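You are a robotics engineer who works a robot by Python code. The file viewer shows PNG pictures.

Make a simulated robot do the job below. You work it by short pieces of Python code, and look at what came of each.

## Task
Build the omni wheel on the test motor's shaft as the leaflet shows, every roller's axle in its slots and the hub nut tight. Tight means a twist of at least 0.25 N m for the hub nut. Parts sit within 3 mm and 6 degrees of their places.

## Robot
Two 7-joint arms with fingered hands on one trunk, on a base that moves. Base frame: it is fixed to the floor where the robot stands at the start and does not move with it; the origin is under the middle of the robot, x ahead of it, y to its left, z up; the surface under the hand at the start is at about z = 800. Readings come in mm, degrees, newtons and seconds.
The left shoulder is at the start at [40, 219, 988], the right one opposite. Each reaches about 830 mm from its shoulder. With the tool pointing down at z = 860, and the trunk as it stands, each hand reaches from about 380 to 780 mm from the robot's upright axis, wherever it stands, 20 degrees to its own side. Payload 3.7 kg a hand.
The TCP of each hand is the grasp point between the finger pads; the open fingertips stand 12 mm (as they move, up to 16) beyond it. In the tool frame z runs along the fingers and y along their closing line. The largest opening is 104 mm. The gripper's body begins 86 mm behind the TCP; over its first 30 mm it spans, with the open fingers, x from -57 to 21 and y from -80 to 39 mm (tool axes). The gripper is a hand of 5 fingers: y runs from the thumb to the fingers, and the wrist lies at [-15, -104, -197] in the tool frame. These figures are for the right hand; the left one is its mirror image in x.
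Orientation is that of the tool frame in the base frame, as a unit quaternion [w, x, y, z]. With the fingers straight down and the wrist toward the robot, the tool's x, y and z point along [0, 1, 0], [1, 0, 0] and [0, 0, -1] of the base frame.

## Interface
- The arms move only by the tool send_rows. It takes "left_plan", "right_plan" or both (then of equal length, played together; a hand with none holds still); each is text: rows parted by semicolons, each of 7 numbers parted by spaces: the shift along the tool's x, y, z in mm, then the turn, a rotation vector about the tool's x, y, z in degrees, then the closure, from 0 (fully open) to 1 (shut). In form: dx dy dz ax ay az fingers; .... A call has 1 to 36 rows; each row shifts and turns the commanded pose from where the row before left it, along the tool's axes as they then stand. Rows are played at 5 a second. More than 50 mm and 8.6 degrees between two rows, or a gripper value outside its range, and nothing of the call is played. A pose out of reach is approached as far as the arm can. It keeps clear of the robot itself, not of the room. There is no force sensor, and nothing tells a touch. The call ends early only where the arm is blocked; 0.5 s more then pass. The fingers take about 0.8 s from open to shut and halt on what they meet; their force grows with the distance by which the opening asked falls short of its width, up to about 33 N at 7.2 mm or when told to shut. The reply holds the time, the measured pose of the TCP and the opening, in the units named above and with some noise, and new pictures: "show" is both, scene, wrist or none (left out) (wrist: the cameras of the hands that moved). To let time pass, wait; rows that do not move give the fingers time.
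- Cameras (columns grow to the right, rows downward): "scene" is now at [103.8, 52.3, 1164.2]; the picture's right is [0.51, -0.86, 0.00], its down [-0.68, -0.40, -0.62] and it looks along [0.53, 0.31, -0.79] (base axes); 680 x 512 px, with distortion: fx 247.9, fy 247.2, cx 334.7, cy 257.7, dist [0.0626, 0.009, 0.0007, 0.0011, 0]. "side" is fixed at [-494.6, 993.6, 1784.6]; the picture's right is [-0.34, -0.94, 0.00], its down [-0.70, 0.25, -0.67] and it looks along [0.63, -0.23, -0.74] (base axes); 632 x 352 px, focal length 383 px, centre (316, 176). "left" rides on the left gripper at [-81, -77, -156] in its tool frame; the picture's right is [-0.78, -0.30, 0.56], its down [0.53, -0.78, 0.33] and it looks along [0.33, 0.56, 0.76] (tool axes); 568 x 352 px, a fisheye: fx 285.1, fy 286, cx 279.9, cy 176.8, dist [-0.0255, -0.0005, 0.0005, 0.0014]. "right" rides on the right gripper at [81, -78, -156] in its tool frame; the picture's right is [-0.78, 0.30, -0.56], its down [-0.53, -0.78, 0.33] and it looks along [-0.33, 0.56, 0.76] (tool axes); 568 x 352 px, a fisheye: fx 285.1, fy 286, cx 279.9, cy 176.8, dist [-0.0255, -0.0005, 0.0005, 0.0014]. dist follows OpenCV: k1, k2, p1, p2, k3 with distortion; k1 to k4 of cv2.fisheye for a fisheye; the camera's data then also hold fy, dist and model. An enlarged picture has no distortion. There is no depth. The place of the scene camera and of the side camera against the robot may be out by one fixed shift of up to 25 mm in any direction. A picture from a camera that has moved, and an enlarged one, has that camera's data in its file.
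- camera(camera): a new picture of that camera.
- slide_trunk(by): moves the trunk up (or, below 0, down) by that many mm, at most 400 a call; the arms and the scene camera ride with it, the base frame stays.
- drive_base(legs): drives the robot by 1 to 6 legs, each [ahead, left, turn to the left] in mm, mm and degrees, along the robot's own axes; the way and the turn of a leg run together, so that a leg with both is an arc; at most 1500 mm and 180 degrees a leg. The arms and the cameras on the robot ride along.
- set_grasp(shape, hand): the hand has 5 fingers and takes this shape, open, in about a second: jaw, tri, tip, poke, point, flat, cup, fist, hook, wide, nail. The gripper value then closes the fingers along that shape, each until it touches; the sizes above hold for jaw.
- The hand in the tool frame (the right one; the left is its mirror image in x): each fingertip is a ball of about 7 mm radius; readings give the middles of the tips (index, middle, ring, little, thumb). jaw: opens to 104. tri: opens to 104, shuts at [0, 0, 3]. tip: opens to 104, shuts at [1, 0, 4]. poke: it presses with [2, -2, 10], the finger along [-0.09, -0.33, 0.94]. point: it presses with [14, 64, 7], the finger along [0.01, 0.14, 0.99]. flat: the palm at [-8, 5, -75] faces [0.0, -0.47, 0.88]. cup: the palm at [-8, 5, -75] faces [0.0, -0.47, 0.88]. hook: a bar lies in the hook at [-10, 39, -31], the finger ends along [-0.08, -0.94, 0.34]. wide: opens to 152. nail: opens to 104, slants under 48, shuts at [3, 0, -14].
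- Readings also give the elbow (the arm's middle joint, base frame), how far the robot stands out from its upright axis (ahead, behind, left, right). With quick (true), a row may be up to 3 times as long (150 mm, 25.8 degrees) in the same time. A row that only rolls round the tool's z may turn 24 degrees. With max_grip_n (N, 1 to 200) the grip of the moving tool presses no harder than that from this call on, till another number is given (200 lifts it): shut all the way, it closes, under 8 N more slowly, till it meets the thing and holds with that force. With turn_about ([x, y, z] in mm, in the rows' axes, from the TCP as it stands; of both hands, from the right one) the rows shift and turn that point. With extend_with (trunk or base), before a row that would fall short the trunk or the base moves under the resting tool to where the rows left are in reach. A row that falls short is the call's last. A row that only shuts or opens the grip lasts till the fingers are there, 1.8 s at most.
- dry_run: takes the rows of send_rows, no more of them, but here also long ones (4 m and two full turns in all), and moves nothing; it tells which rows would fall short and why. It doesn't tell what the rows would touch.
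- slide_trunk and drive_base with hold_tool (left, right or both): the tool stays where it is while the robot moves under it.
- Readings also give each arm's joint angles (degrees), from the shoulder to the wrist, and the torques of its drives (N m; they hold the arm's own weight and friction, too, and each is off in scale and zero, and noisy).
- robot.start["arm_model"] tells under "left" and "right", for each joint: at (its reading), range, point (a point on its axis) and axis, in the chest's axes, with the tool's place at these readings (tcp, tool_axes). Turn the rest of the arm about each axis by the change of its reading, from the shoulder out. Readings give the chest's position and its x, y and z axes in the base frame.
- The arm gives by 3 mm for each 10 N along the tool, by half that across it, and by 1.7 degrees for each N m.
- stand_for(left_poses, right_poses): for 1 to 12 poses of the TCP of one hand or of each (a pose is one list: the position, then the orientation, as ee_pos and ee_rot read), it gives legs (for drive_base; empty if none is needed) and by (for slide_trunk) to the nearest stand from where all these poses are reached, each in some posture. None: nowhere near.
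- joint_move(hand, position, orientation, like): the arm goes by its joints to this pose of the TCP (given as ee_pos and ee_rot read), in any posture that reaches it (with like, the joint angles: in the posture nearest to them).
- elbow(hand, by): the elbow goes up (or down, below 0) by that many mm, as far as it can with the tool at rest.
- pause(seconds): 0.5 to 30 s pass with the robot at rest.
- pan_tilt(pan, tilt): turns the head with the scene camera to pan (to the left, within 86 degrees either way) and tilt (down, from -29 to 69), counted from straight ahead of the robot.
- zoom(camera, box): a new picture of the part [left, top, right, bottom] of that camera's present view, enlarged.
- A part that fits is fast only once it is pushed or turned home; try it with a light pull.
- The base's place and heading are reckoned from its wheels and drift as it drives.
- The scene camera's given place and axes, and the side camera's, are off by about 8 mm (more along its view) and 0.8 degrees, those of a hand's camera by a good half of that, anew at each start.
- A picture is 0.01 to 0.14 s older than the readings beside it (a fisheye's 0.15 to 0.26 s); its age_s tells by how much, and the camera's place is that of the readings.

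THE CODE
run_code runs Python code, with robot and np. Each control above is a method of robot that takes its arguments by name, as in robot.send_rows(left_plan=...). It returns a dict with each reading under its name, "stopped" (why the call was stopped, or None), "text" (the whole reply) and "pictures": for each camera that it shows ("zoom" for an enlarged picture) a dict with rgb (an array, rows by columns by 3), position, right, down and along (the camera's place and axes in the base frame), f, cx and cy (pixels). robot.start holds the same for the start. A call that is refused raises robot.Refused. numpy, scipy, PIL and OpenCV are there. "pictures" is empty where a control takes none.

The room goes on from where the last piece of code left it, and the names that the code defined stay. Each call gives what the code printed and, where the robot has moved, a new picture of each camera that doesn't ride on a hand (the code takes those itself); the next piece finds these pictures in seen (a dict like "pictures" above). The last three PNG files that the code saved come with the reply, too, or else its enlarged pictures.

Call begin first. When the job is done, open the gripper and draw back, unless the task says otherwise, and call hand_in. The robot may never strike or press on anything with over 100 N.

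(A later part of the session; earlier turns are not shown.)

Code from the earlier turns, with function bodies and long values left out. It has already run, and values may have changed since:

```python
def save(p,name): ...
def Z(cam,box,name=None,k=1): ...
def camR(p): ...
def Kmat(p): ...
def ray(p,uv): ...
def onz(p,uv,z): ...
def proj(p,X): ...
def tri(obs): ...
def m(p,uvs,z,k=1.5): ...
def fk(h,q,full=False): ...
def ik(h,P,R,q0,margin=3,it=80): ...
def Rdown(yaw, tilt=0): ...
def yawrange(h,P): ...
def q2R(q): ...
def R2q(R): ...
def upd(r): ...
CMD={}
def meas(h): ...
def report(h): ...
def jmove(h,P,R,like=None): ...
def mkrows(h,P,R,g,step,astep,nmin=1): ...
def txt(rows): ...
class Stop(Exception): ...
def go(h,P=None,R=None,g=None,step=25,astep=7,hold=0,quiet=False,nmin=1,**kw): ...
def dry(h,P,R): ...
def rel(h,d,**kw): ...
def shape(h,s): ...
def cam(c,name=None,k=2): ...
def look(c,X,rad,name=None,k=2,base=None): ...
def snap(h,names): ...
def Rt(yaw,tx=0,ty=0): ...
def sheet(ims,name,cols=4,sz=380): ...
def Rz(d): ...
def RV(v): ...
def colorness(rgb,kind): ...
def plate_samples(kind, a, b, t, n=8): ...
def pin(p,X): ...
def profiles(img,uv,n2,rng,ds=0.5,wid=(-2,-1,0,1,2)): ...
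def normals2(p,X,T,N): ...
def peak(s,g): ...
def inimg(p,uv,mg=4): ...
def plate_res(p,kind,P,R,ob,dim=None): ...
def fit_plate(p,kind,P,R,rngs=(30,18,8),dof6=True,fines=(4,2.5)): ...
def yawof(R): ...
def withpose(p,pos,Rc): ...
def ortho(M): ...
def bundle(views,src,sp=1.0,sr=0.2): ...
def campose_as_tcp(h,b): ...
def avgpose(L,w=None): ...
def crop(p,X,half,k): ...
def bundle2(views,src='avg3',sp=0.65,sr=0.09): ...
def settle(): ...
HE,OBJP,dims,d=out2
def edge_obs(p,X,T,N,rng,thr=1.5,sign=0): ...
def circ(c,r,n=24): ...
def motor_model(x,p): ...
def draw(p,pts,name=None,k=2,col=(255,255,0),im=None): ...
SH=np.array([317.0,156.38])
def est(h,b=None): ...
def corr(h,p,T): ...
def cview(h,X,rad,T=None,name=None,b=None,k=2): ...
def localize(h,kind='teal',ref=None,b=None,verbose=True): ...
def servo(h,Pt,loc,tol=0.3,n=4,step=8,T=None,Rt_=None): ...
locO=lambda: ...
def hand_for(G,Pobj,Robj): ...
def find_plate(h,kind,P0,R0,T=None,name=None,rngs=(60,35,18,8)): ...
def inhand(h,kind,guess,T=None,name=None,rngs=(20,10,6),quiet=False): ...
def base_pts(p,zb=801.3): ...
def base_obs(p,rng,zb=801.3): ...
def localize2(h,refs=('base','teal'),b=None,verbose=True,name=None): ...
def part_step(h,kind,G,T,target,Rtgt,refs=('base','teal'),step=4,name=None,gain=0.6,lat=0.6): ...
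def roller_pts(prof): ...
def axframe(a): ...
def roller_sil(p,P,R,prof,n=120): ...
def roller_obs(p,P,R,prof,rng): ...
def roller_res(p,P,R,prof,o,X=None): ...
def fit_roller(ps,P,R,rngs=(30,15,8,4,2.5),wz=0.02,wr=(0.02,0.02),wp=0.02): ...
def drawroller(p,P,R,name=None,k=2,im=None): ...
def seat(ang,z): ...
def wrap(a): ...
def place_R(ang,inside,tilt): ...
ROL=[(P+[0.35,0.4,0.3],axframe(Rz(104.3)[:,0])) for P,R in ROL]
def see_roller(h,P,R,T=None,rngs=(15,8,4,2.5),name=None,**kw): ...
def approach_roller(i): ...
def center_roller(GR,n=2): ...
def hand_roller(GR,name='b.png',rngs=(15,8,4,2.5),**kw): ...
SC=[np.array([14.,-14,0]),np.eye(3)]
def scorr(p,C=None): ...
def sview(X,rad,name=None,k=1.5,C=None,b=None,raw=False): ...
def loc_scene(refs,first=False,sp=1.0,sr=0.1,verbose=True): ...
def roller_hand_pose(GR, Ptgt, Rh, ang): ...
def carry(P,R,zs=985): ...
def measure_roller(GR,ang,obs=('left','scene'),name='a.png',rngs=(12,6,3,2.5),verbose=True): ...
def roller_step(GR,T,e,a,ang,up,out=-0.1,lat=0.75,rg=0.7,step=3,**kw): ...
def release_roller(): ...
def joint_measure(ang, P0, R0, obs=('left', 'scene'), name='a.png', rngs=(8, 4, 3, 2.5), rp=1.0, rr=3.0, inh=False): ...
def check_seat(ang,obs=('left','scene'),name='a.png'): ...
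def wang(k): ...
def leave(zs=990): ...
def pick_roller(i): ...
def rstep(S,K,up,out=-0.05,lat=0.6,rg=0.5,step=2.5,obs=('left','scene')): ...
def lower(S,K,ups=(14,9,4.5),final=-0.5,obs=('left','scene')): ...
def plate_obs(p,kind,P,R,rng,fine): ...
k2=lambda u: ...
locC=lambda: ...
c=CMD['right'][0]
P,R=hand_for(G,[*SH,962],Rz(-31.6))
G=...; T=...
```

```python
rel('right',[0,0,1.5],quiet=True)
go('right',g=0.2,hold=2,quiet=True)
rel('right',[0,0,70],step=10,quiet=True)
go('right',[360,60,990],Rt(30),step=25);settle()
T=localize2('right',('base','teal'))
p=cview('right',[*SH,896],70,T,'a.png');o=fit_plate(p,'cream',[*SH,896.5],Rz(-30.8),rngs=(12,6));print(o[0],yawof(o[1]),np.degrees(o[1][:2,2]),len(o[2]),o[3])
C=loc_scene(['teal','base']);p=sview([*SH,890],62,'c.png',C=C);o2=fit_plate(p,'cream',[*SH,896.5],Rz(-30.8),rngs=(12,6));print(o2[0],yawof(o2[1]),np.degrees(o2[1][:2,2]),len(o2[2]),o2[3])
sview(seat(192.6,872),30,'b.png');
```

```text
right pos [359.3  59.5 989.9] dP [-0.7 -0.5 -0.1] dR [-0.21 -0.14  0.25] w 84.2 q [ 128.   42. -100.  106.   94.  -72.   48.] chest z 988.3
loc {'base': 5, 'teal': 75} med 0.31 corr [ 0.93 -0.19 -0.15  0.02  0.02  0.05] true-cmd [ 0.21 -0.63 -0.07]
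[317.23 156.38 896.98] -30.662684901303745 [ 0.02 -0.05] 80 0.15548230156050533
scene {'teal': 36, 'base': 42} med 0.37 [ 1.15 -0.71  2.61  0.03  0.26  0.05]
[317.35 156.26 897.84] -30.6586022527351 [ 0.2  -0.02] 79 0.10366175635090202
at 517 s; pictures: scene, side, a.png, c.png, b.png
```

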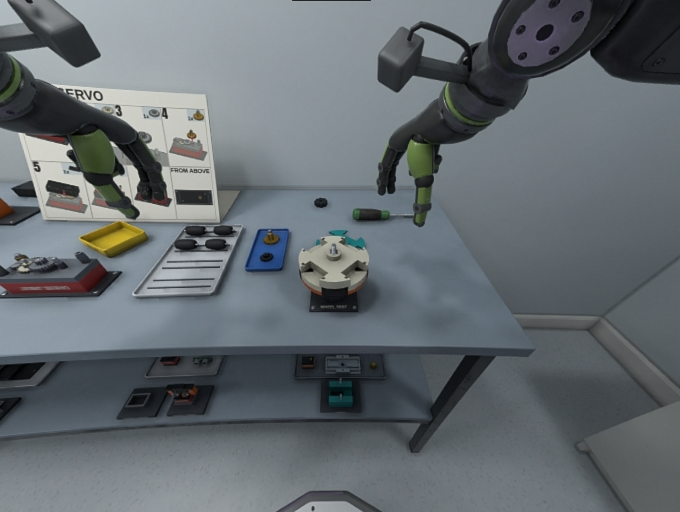

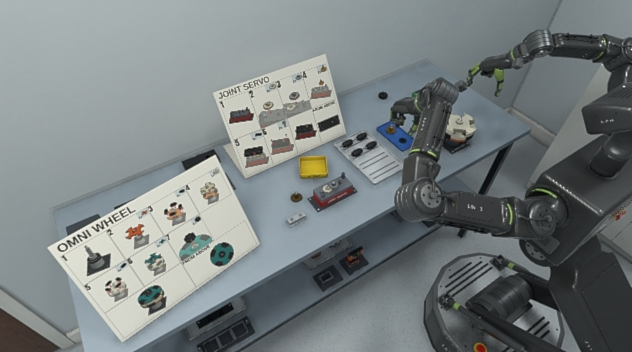

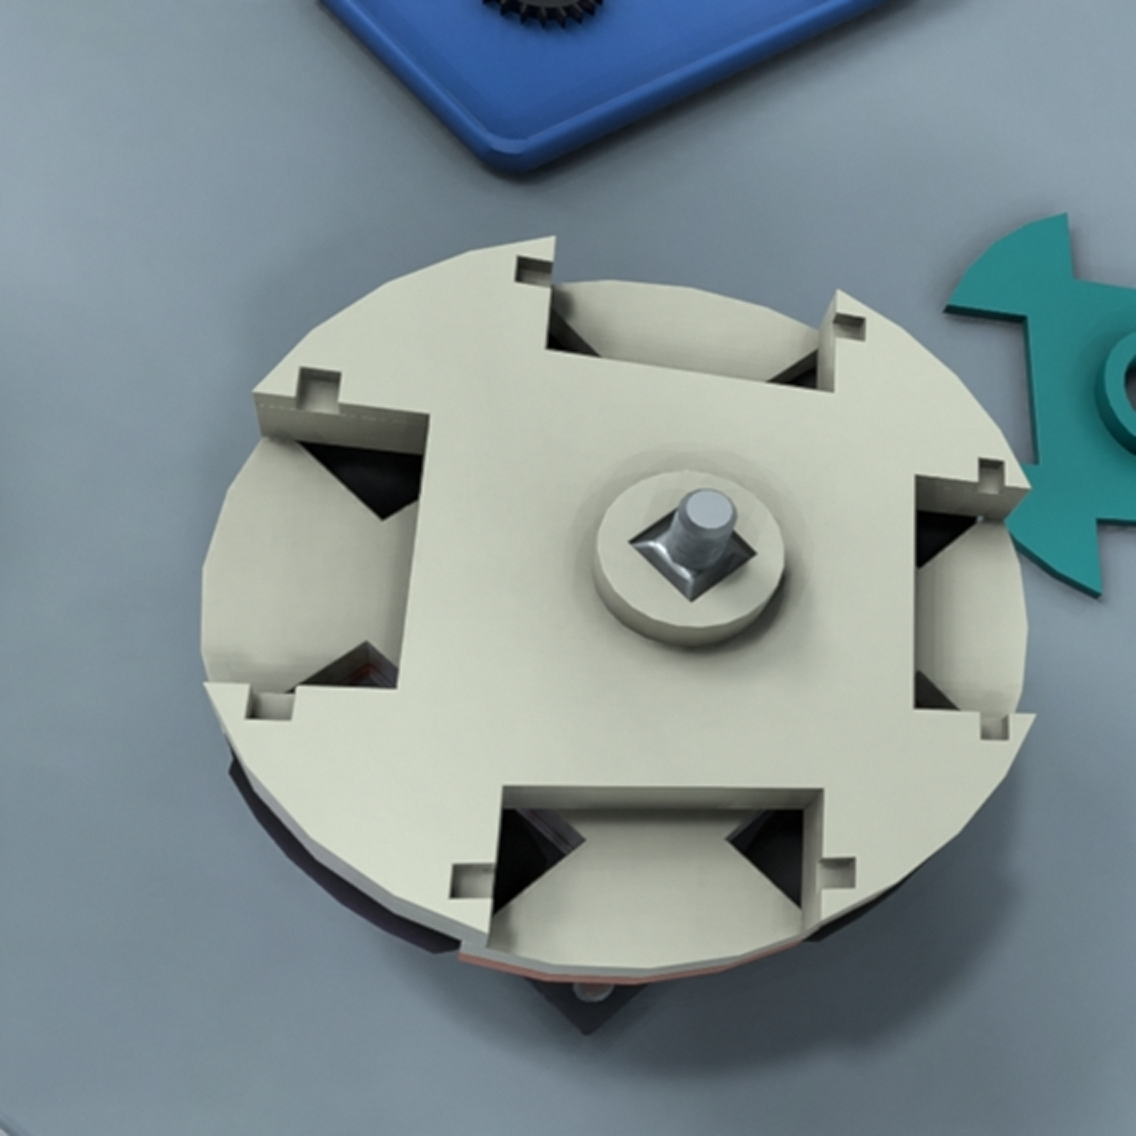

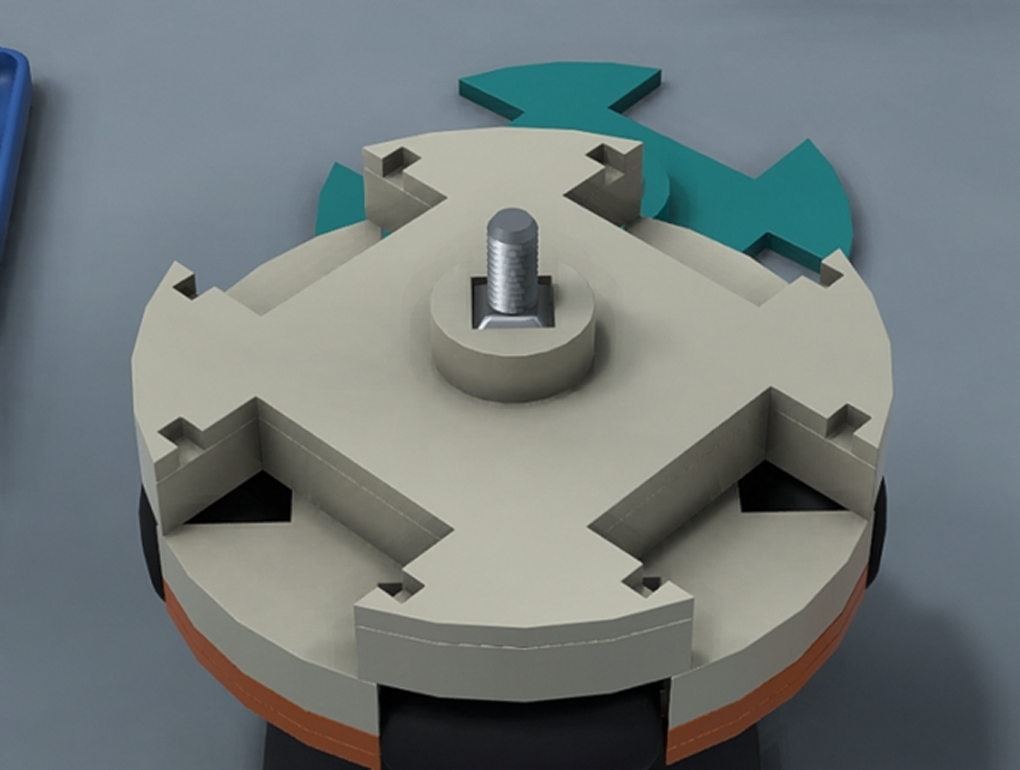

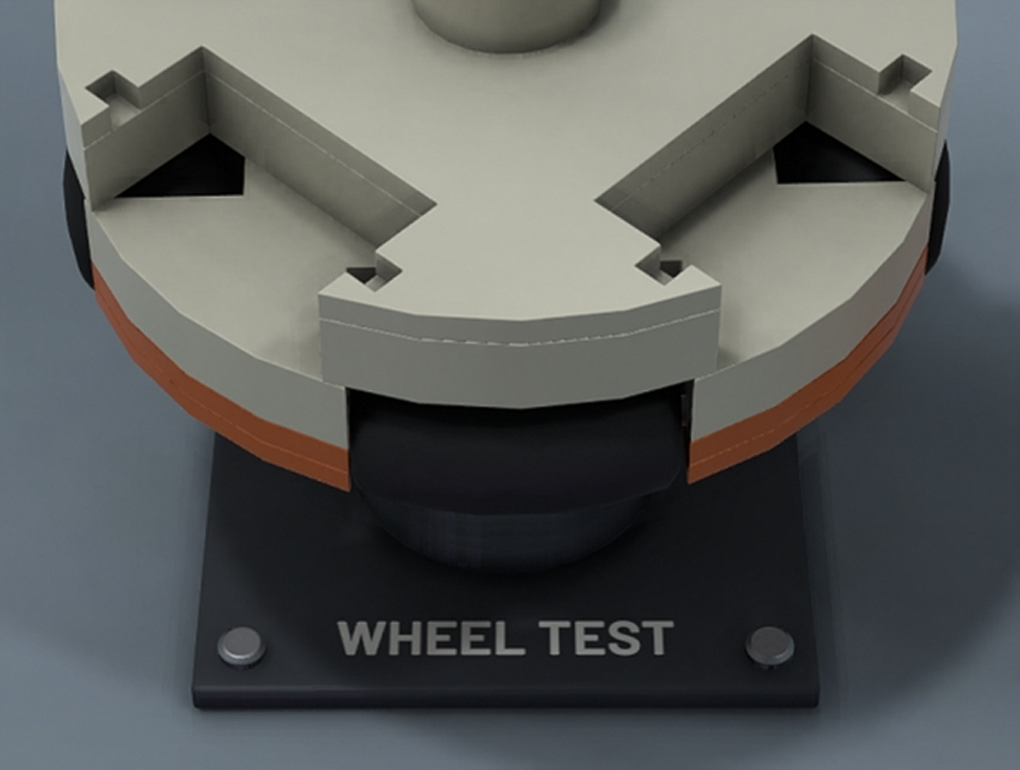

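```python
OBJP['cream']=(np.array([317.2,156.35,897.0]),Rz(-30.66));LAYER='cream'
SC[:]=loc_scene(['cream','teal','base'],False,5,0.5)
go('right',[380,-90,1000],Rt(30),g=0.8,step=30,quiet=True)
GT=np.array([0,0.8,4.2])
print(dry('left',ROL[7][0]+[0,0,4],Rdown(14.3))[:60],dry('left',ROL[6][0]+[0,0,4],Rdown(14.3))[:60])
GR=pick_roller(4)
K=0;P,R=roller_hand_pose(GR,seat(wang(K),897+22),place_R(wang(K),1,28),wang(K))
carry(P,R,zs=985)
OBS=('left','scene')
S=joint_measure(wang(K),P,R@GR[1],obs=OBS,inh=GR,rngs=(24,16,12,8,5,3,2.5),rp=2)
```

```text
scene {'cream': 79, 'teal': 37, 'base': 40} med 0.77 [ 0.61 -0.44 -0.34  0.05  0.01  0.03]
every row is in reach
left fingertips at the last pose, as n every row is in reach
left fingertips at the last pose, as n
 roller in tool [-0.6   2.75  4.35] [54]
 roller in tool [0.84 1.19 3.37] [59]
roller in tool [0.62 0.34 3.03] axis [1.45 2.18] [44] w 20.8
left pos [358.2 130.5 918.5] dP [-1.36  0.4  -3.3 ] dR [ 0.11  0.08 -0.1 ] w 19.6 q [110.  -0. -93.  59. 104. -90.  16.] chest z 987.6
out -0.83 along -0.09 up 19.43 | yaw -1.12 pitch -0.73 [(60, 42), (67, 56)] plate [ 0.05  0.02  0.03  0.08 -0.05  0.01] in tool [0.81 0.08 2.64]
at 539 s; pictures: scene, side, b.png, a.png
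```

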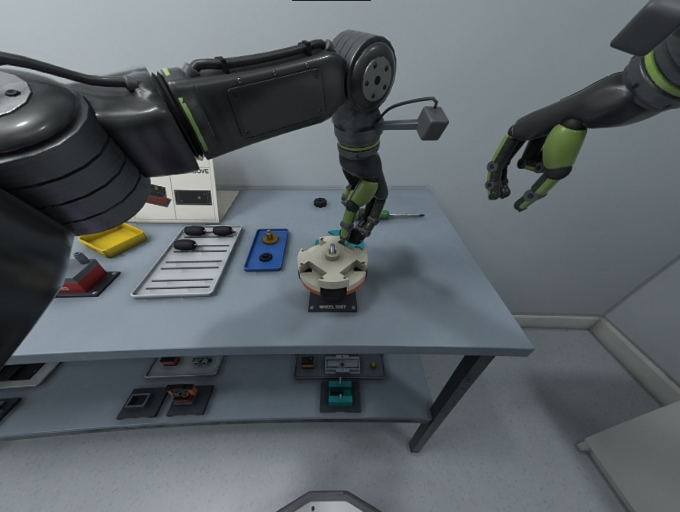

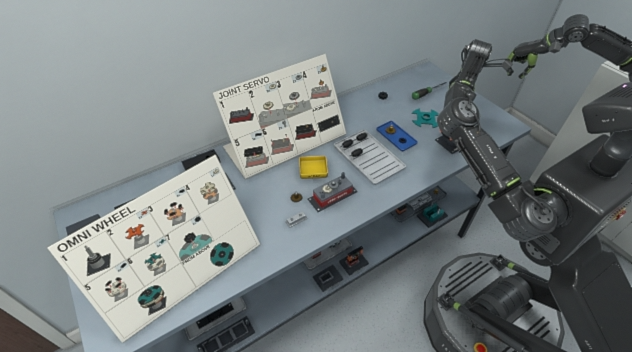

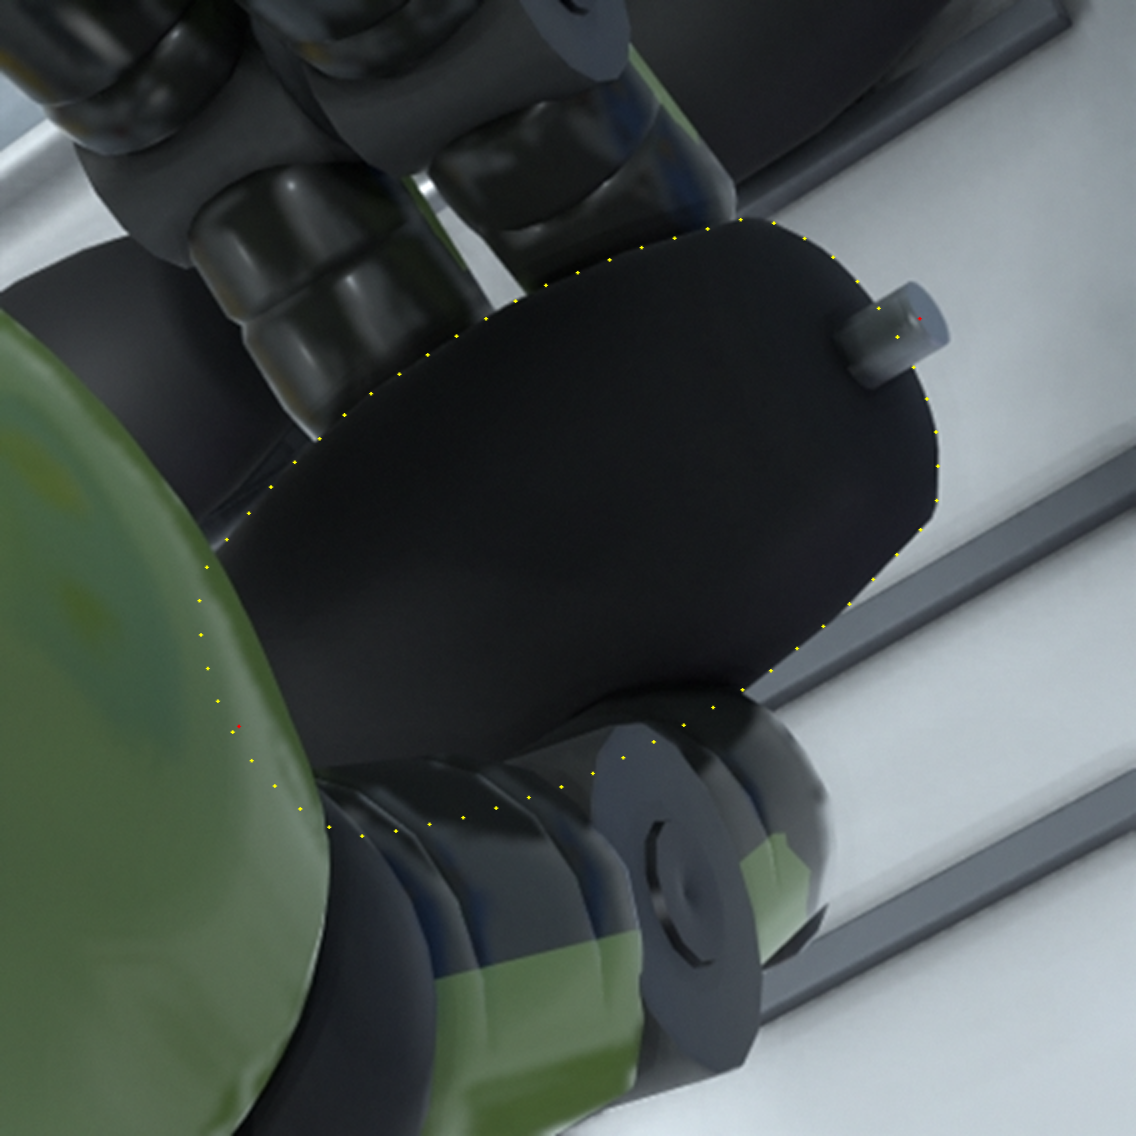

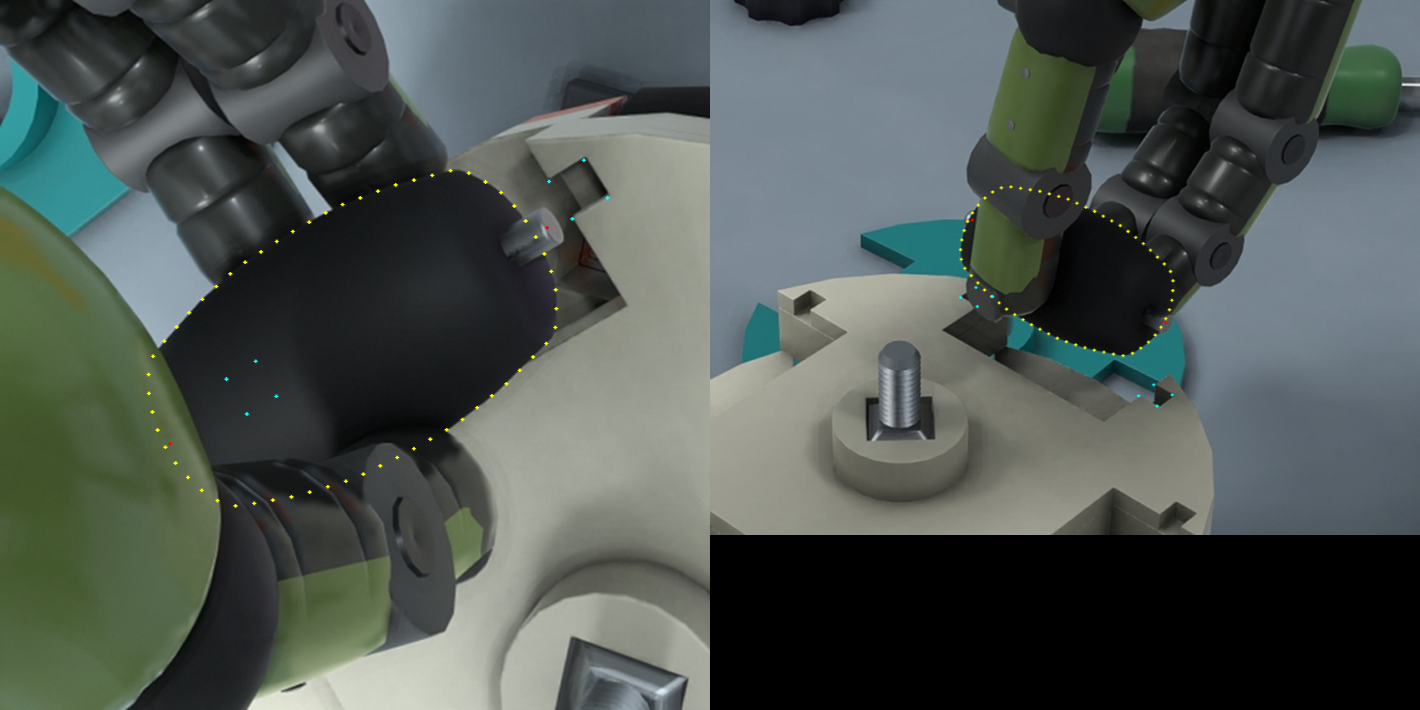

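```python
def finish(S,K,OBS,final=0.0):
    S=lower(S,K,obs=OBS,final=final)
    if abs(S[2][0])<0.8 and abs(S[2][1])<0.8 and S[2][2]<1.3:
        release_roller();return True,check_seat(wang(K),obs=OBS,name='c.png')
    return False,S
done,S=finish(S,K,OBS);print(done)
```

```text
out 0.87 along -0.31 up 14.23 | yaw -0.63 pitch -0.55 [(58, 36), (67, 51)] plate [ 0.03  0.01  0.    0.08 -0.03  0.05] in tool [0.86 0.14 2.7 ]
out -0.26 along -0.55 up 9.87 | yaw 0.62 pitch -0.27 [(54, 31), (61, 43)] plate [-0.09 -0.03 -0.05  0.1  -0.03 -0.04] in tool [0.25 0.29 2.68]
out 0.97 along -0.61 up 4.04 | yaw 0.19 pitch -0.27 [(54, 33), (61, 20)] plate [-0.01 -0.04 -0.03  0.03 -0.07 -0.03] in tool [0.25 0.32 2.77]
out -1.08 along 0.16 up 4.05 | yaw 0.39 pitch -0.07 [(53, 31), (58, 24)] plate [ 0.05 -0.1   0.    0.07 -0.07 -0.07] in tool [0.22 0.32 2.71]
out -0.43 along -0.62 up 2.83 | yaw -0.16 pitch -0.63 [(52, 31), (59, 19)] plate [ 0.06  0.05  0.06  0.1  -0.09  0.04] in tool [0.19 0.27 2.63]
out -0.32 along -0.33 up 2.61 | yaw -0.14 pitch -0.59 [(52, 29), (58, 19)] plate [ 0.01  0.01  0.08  0.12 -0.07  0.02] in tool [0.18 0.26 2.59]
out 0.81 along 0.60 up 0.57 | yaw -0.25 pitch -1.38 [(56, 33), (60, 21)] plate [-0.03 -0.02 -0.07  0.12 -0.08  0.21] in tool [0.05 0.07 2.5 ]
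False
at 548 s; pictures: scene, side, a.png
```

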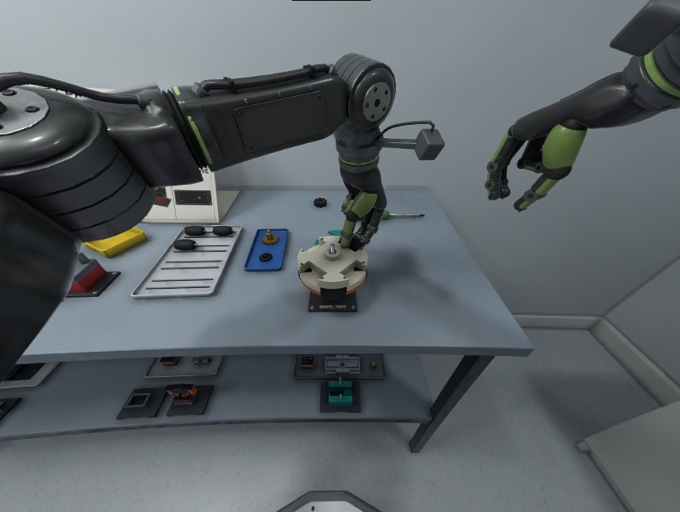

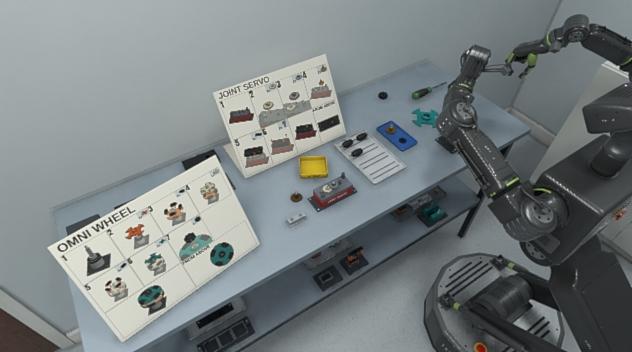

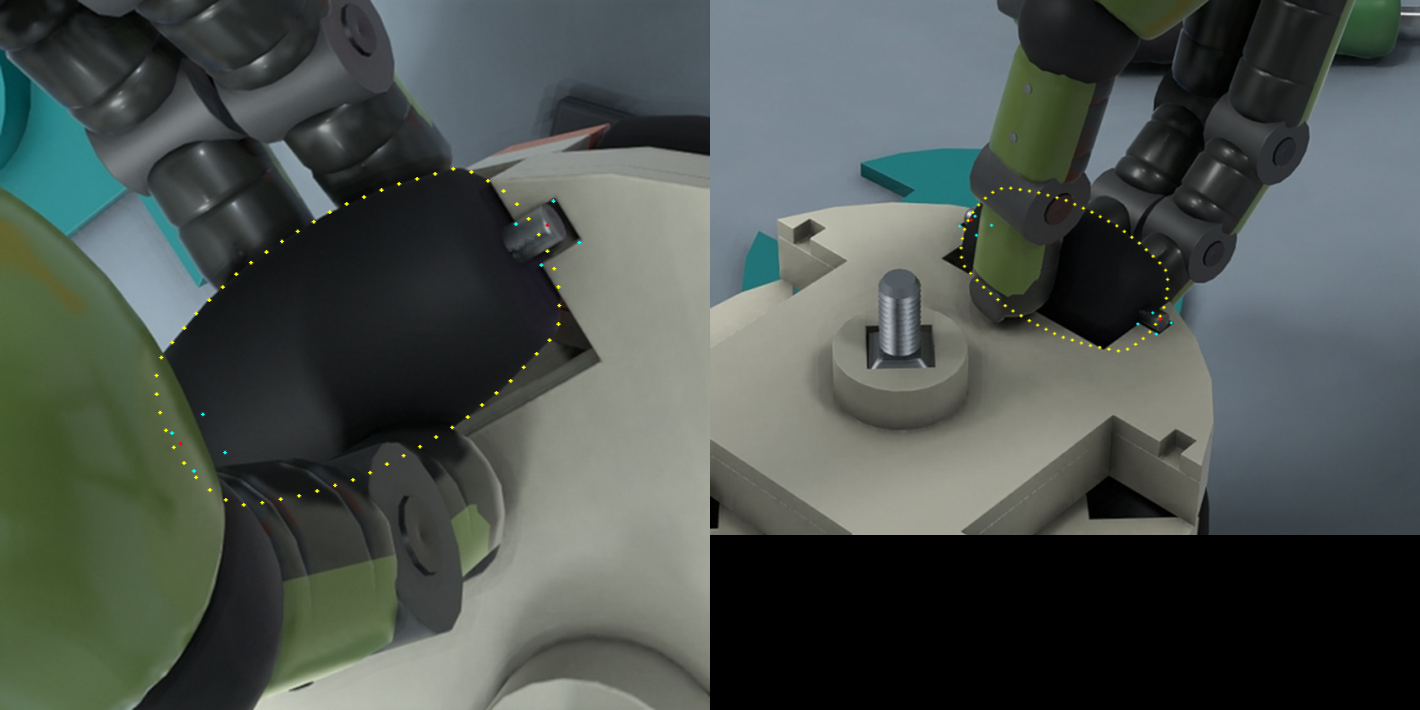

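```python
S=rstep(S,K,0.0,obs=OBS,lat=0.5,rg=0.3)
if abs(S[2][0])<0.9 and abs(S[2][1])<0.8 and S[2][2]<1.3:
    release_roller();Sx=check_seat(wang(K),obs=OBS,name='c.png')
```

```text
out 0.40 along -0.47 up 0.62 | yaw 0.26 pitch -1.00 [(54, 28), (60, 12)] plate [-0.04 -0.04  0.08  0.5   0.5   0.32] in tool [ 0.07 -0.18  2.03]
out 0.27 along 0.32 up -2.42 | yaw -0.12 pitch -0.05 [(64, 56), (74, 57)] plate [-0.06 -0.07  0.04  0.   -0.07  0.32] in tool [-0.79  6.58 48.52]
at 554 s; pictures: scene, side, a.png, c.png
```

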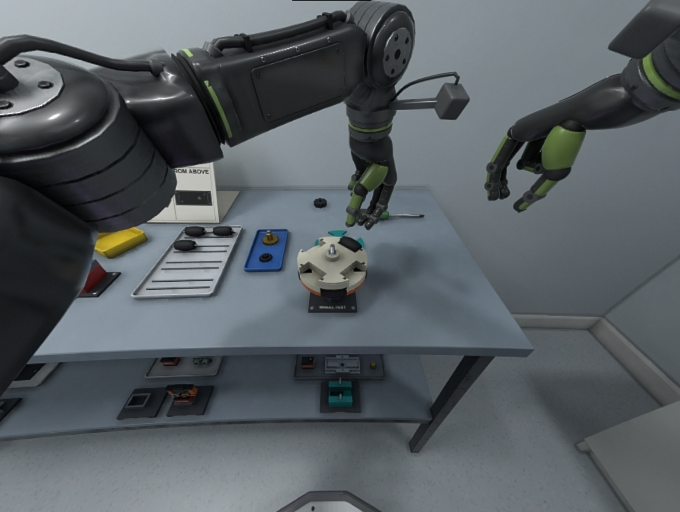

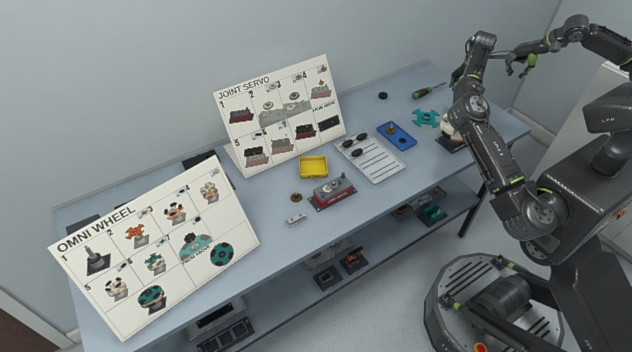

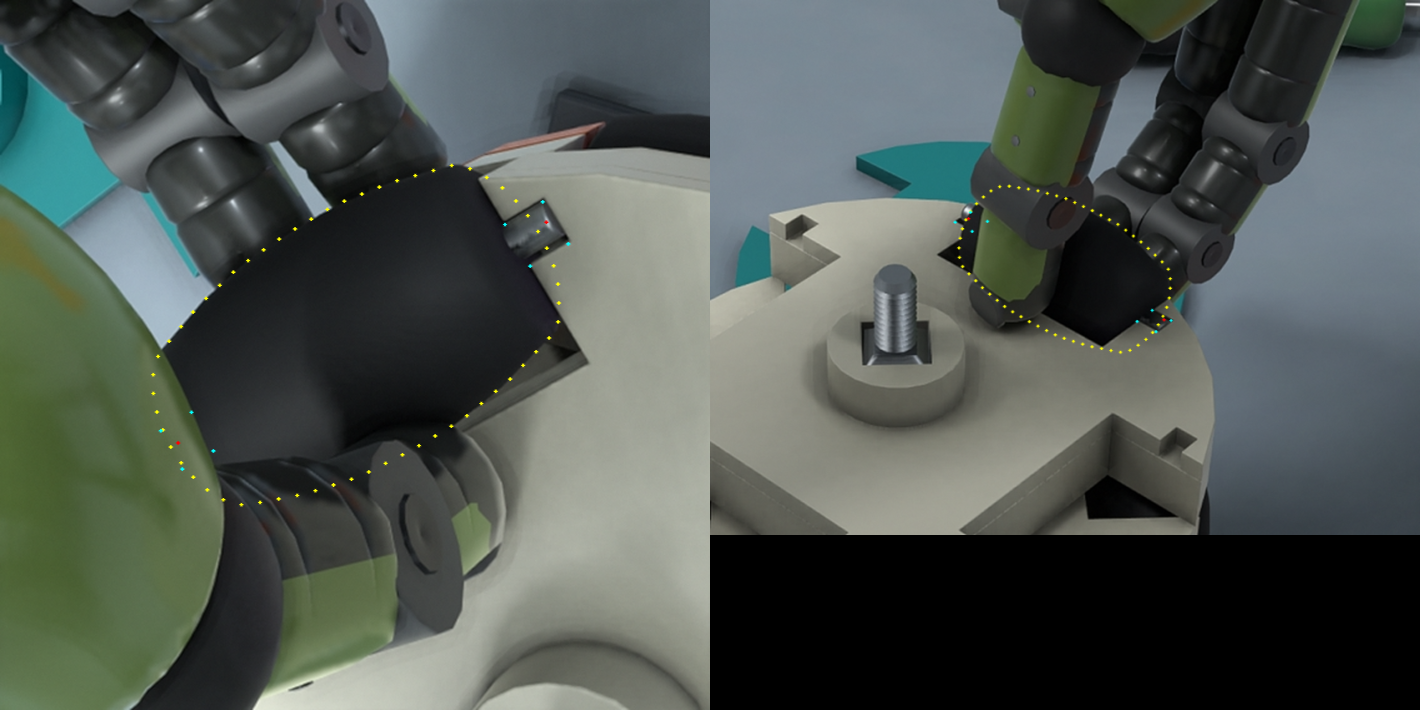

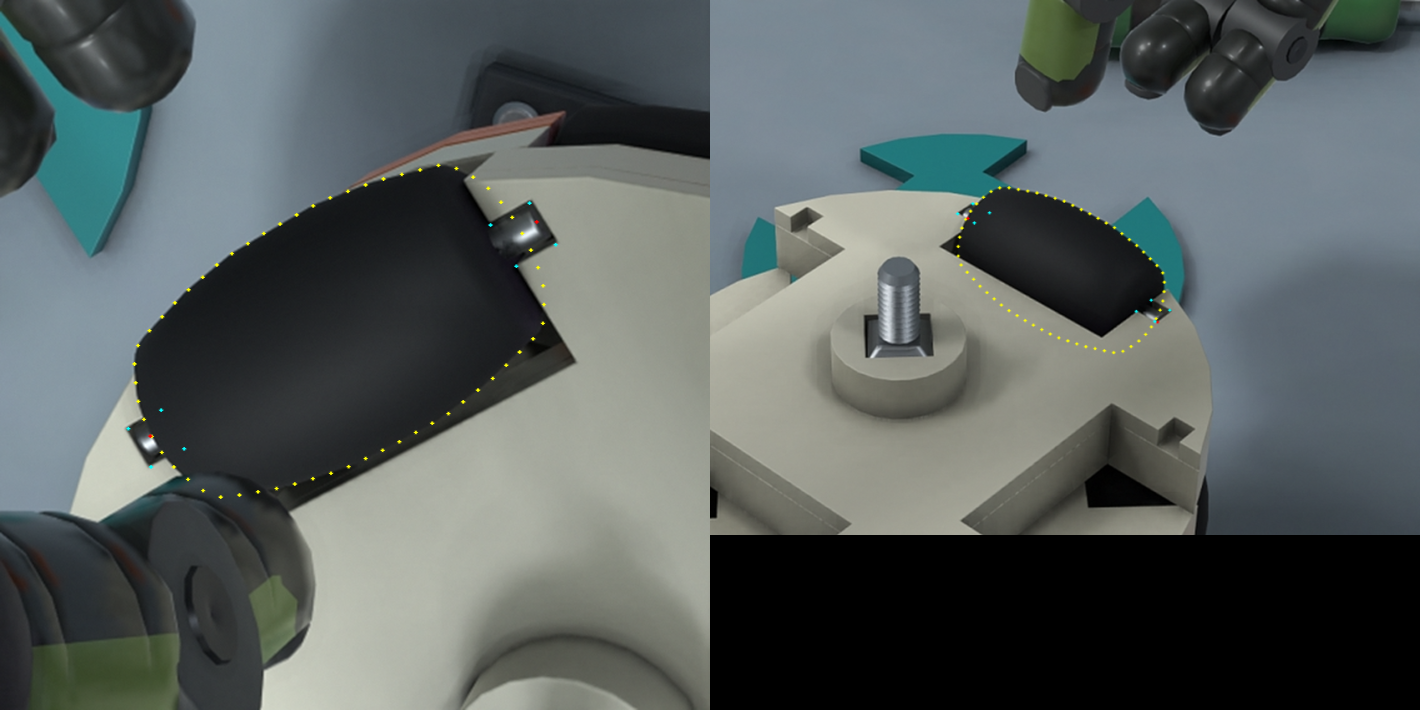

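```python
OBJP['cream']=(OBJP['cream'][0],Rz(-30.35))
leave(995)
GT=np.array([0,0.8,4.8])
GR=pick_roller(5)
K=1;P,R=roller_hand_pose(GR,seat(wang(K),897+22),place_R(wang(K),1,29),wang(K))
carry(P,R,zs=975)
S=joint_measure(wang(K),P,R@GR[1],obs=OBS,inh=GR,rngs=(24,16,12,8,5,3,2.5),rp=2)
```

```text
roller in tool [-0.16  1.91  4.94] [71]
 roller in tool [-1.    1.25  4.5 ] [74]
 roller in tool [0.47 1.33 5.33] [73]
roller in tool [ 0.88 -0.33  5.17] axis [ 1.94 -1.61] [49] w 18.2
left pos [342.6 199.4 920.6] dP [-1.11 -0.99 -2.77] dR [ 0.04  0.3  -0.44] w 19.0 q [115.  15. -98.  76. 106. -96. 108.] chest z 987.2
out -0.57 along -0.69 up 20.15 | yaw 1.61 pitch -1.87 [(45, 40), (64, 52)] plate [-0.03  0.07 -0.02  0.07 -0.04  0.08] in tool [ 0.35 -0.67  4.81]
at 578 s; pictures: scene, side, b.png, a.png
```

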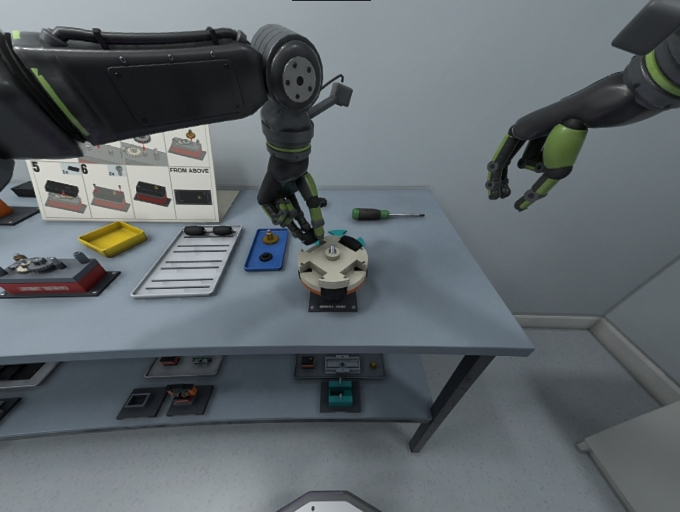

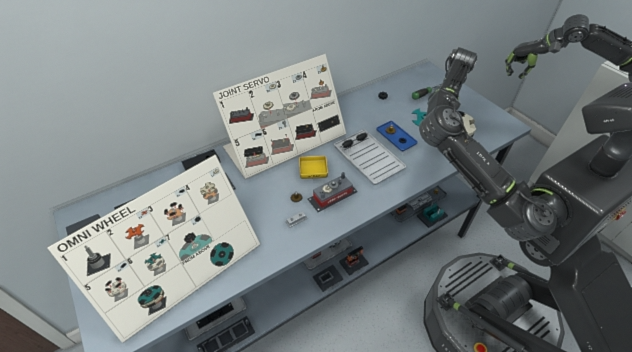

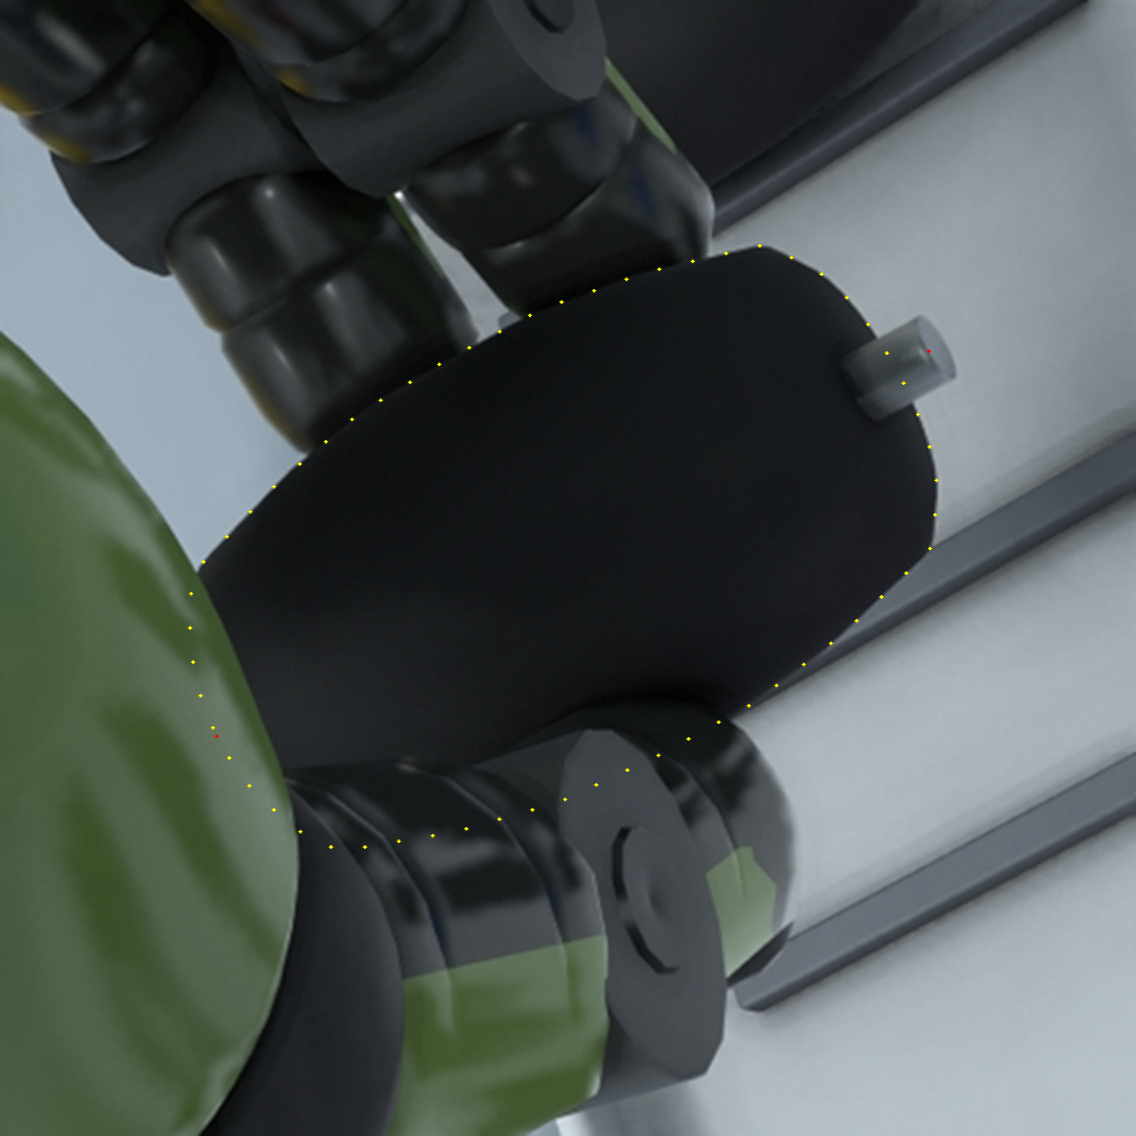

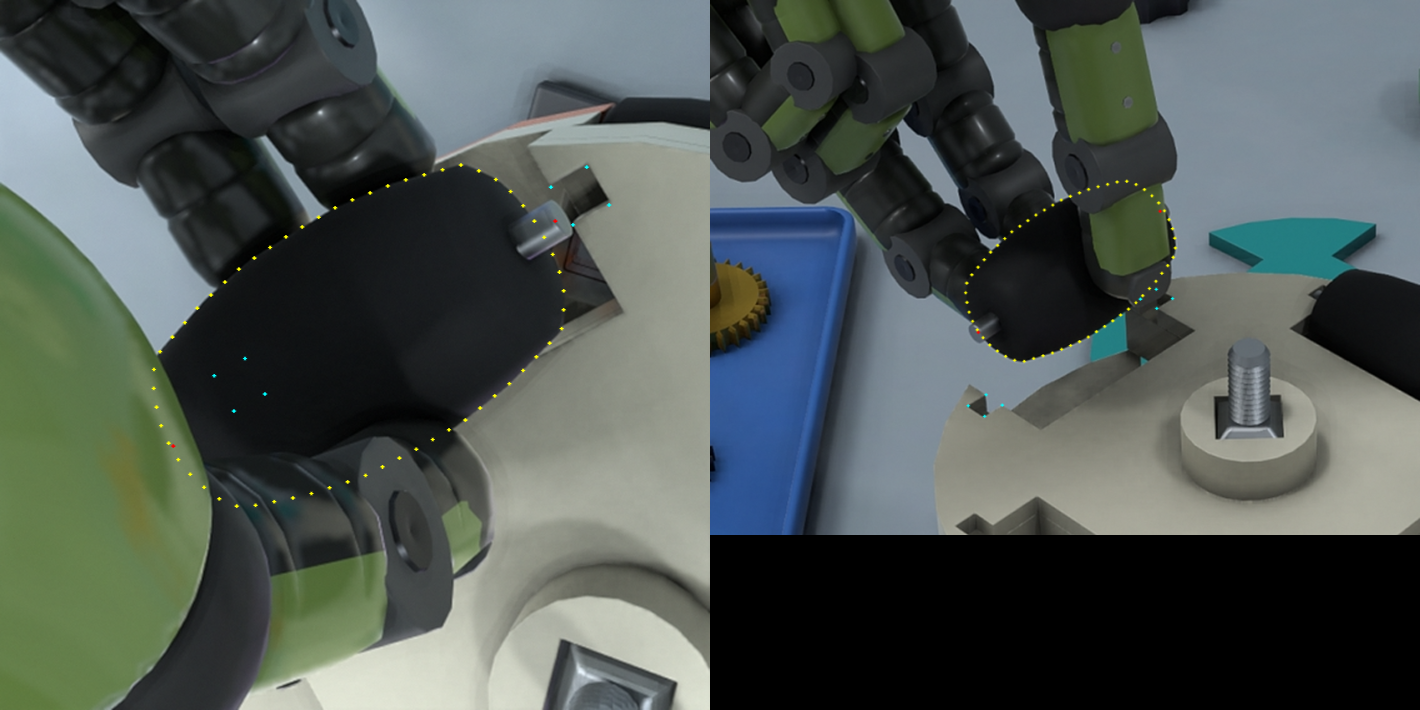

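```python
def finish(S,K,OBS,final=-0.3):
    S=lower(S,K,obs=OBS,final=final)
    for j in range(3):
        if abs(S[2][0])<0.75 and abs(S[2][1])<0.75 and S[2][2]<1.2:
            release_roller();return True,check_seat(wang(K),obs=OBS,name='c.png')
        if j<2: S=rstep(S,K,max(final,S[2][2]-0.5),obs=OBS,lat=0.5,rg=0.3)
    return False,S
done,S=finish(S,K,OBS);print(done)
```

```text
out -0.91 along 0.06 up 12.99 | yaw 0.37 pitch -1.94 [(46, 35), (61, 53)] plate [-0.05  0.07  0.02  0.02 -0.08  0.05] in tool [ 0.71 -0.66  4.7 ]
out 0.09 along -1.33 up 9.16 | yaw -0.19 pitch 1.14 [(47, 21), (62, 38)] plate [-0.03  0.09  0.01  0.03 -0.09  0.05] in tool [ 0.06 -0.59  4.83]
out 0.80 along -0.42 up 4.16 | yaw -0.36 pitch 0.46 [(47, 29), (63, 30)] plate [-0.06  0.09  0.05  0.01 -0.07  0.03] in tool [ 0.27 -0.73  4.69]
out 0.06 along 0.03 up 4.09 | yaw 2.53 pitch 1.70 [(47, 26), (62, 33)] plate [ 0.   -0.1   0.03  0.04 -0.01  0.08] in tool [-0.05 -0.8   4.95]
out -0.65 along 0.52 up 1.74 | yaw 0.42 pitch 1.77 [(47, 23), (62, 18)] plate [ 0.06  0.07  0.05  0.   -0.13  0.54] in tool [ 0.32 -0.87  4.42]
out 0.65 along 0.57 up 1.54 | yaw -0.43 pitch 0.90 [(49, 27), (66, 16)] plate [ 0.04  0.05 -0.01  0.05 -0.07  0.49] in tool [ 0.48 -0.67  4.62]
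out 0.01 along -0.04 up 0.24 | yaw -0.86 pitch 0.43 [(47, 26), (64, 18)] plate [-0.07 -0.01  0.05 -0.   -0.12  0.49] in tool [ 0.51 -0.53  4.62]
out 0.20 along -0.09 up -2.51 | yaw 0.06 pitch 0.16 [(56, 53), (72, 55)] plate [-0.03 -0.05  0.1   0.04 -0.12  0.45] in tool [ 0.29  5.63 49.69]
True
at 591 s; pictures: scene, side, a.png, c.png
```

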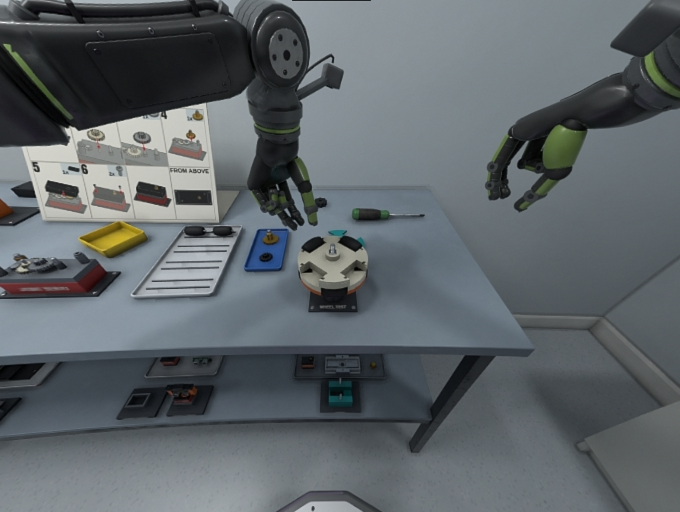

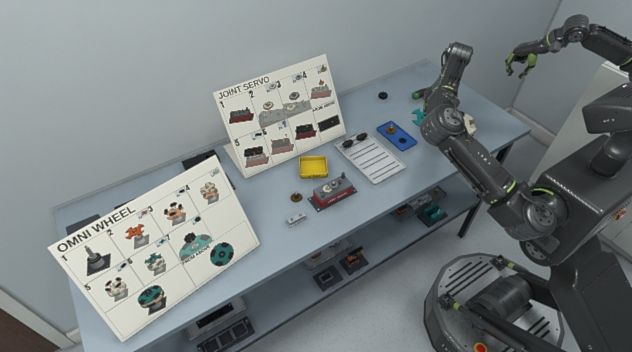

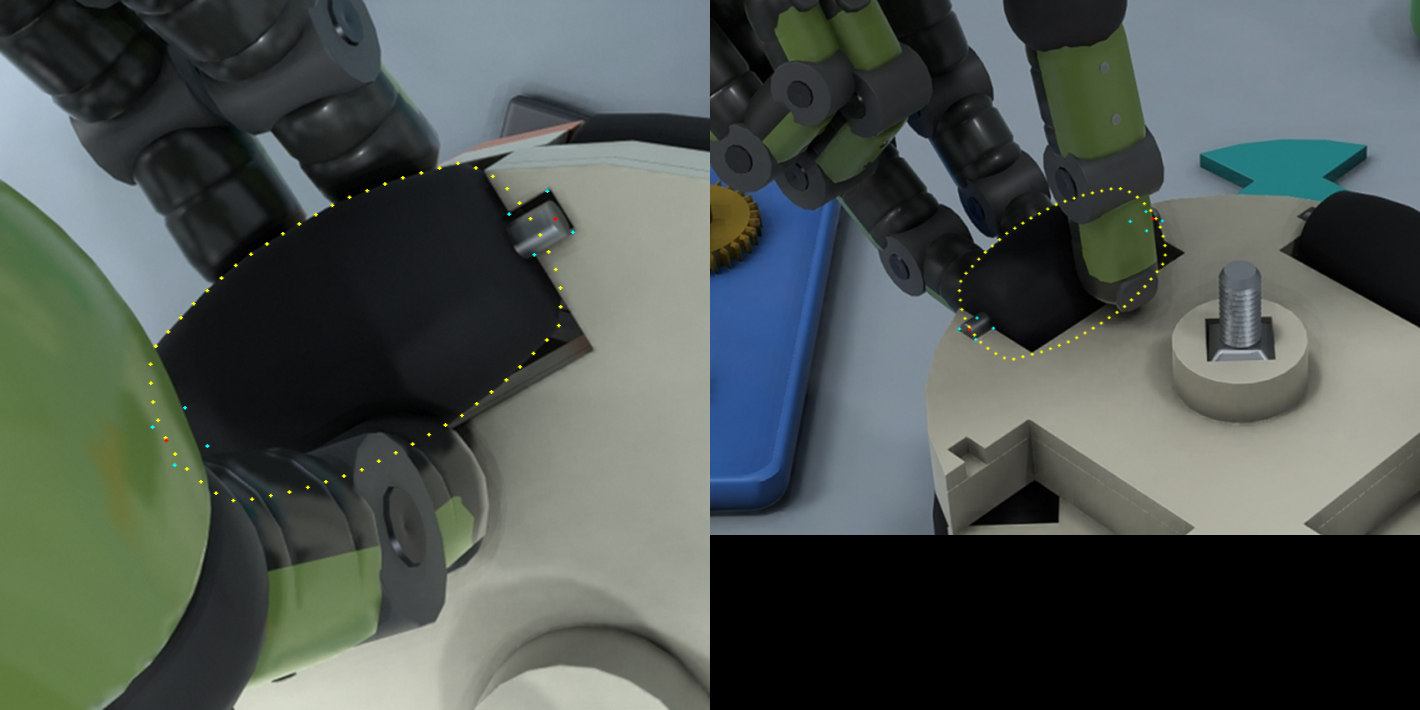

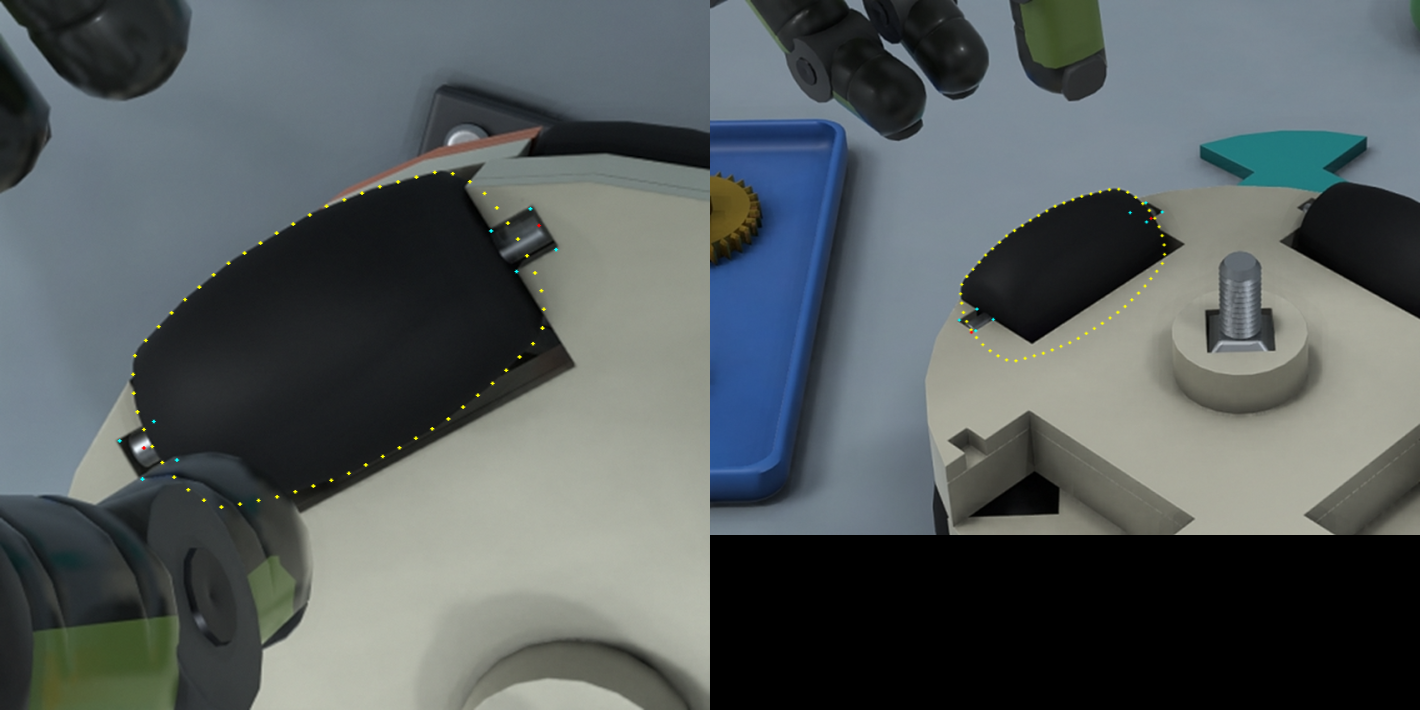

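```python
OBJP['cream']=(OBJP['cream'][0],Rz(-29.9))
leave(995)
GT=np.array([0,0.8,4.3])
GR=pick_roller(6)
go('left',CMD['left'][0]+[-25,-6,30],quiet=True)
K=2;P,R=roller_hand_pose(GR,seat(wang(K),897+22),place_R(wang(K),0,26),wang(K))
carry(P,R,zs=975)
S=joint_measure(wang(K),P,R@GR[1],obs=OBS,inh=GR,rngs=(24,16,12,8,5,3,2.5),rp=2)
```

```text
Traceback (most recent call last):
  File "code71", line 5, in <module>
    GR=pick_roller(6)
  File "code49", line 14, in pick_roller
    if n[0]<30: raise Stop('roller not seen')
                ^^^^^^^^^^^^^^^^^^^^^^^^^^^^^
Stop: roller not seen
at 598 s; pictures: scene, side, 1469_zoom.png
```

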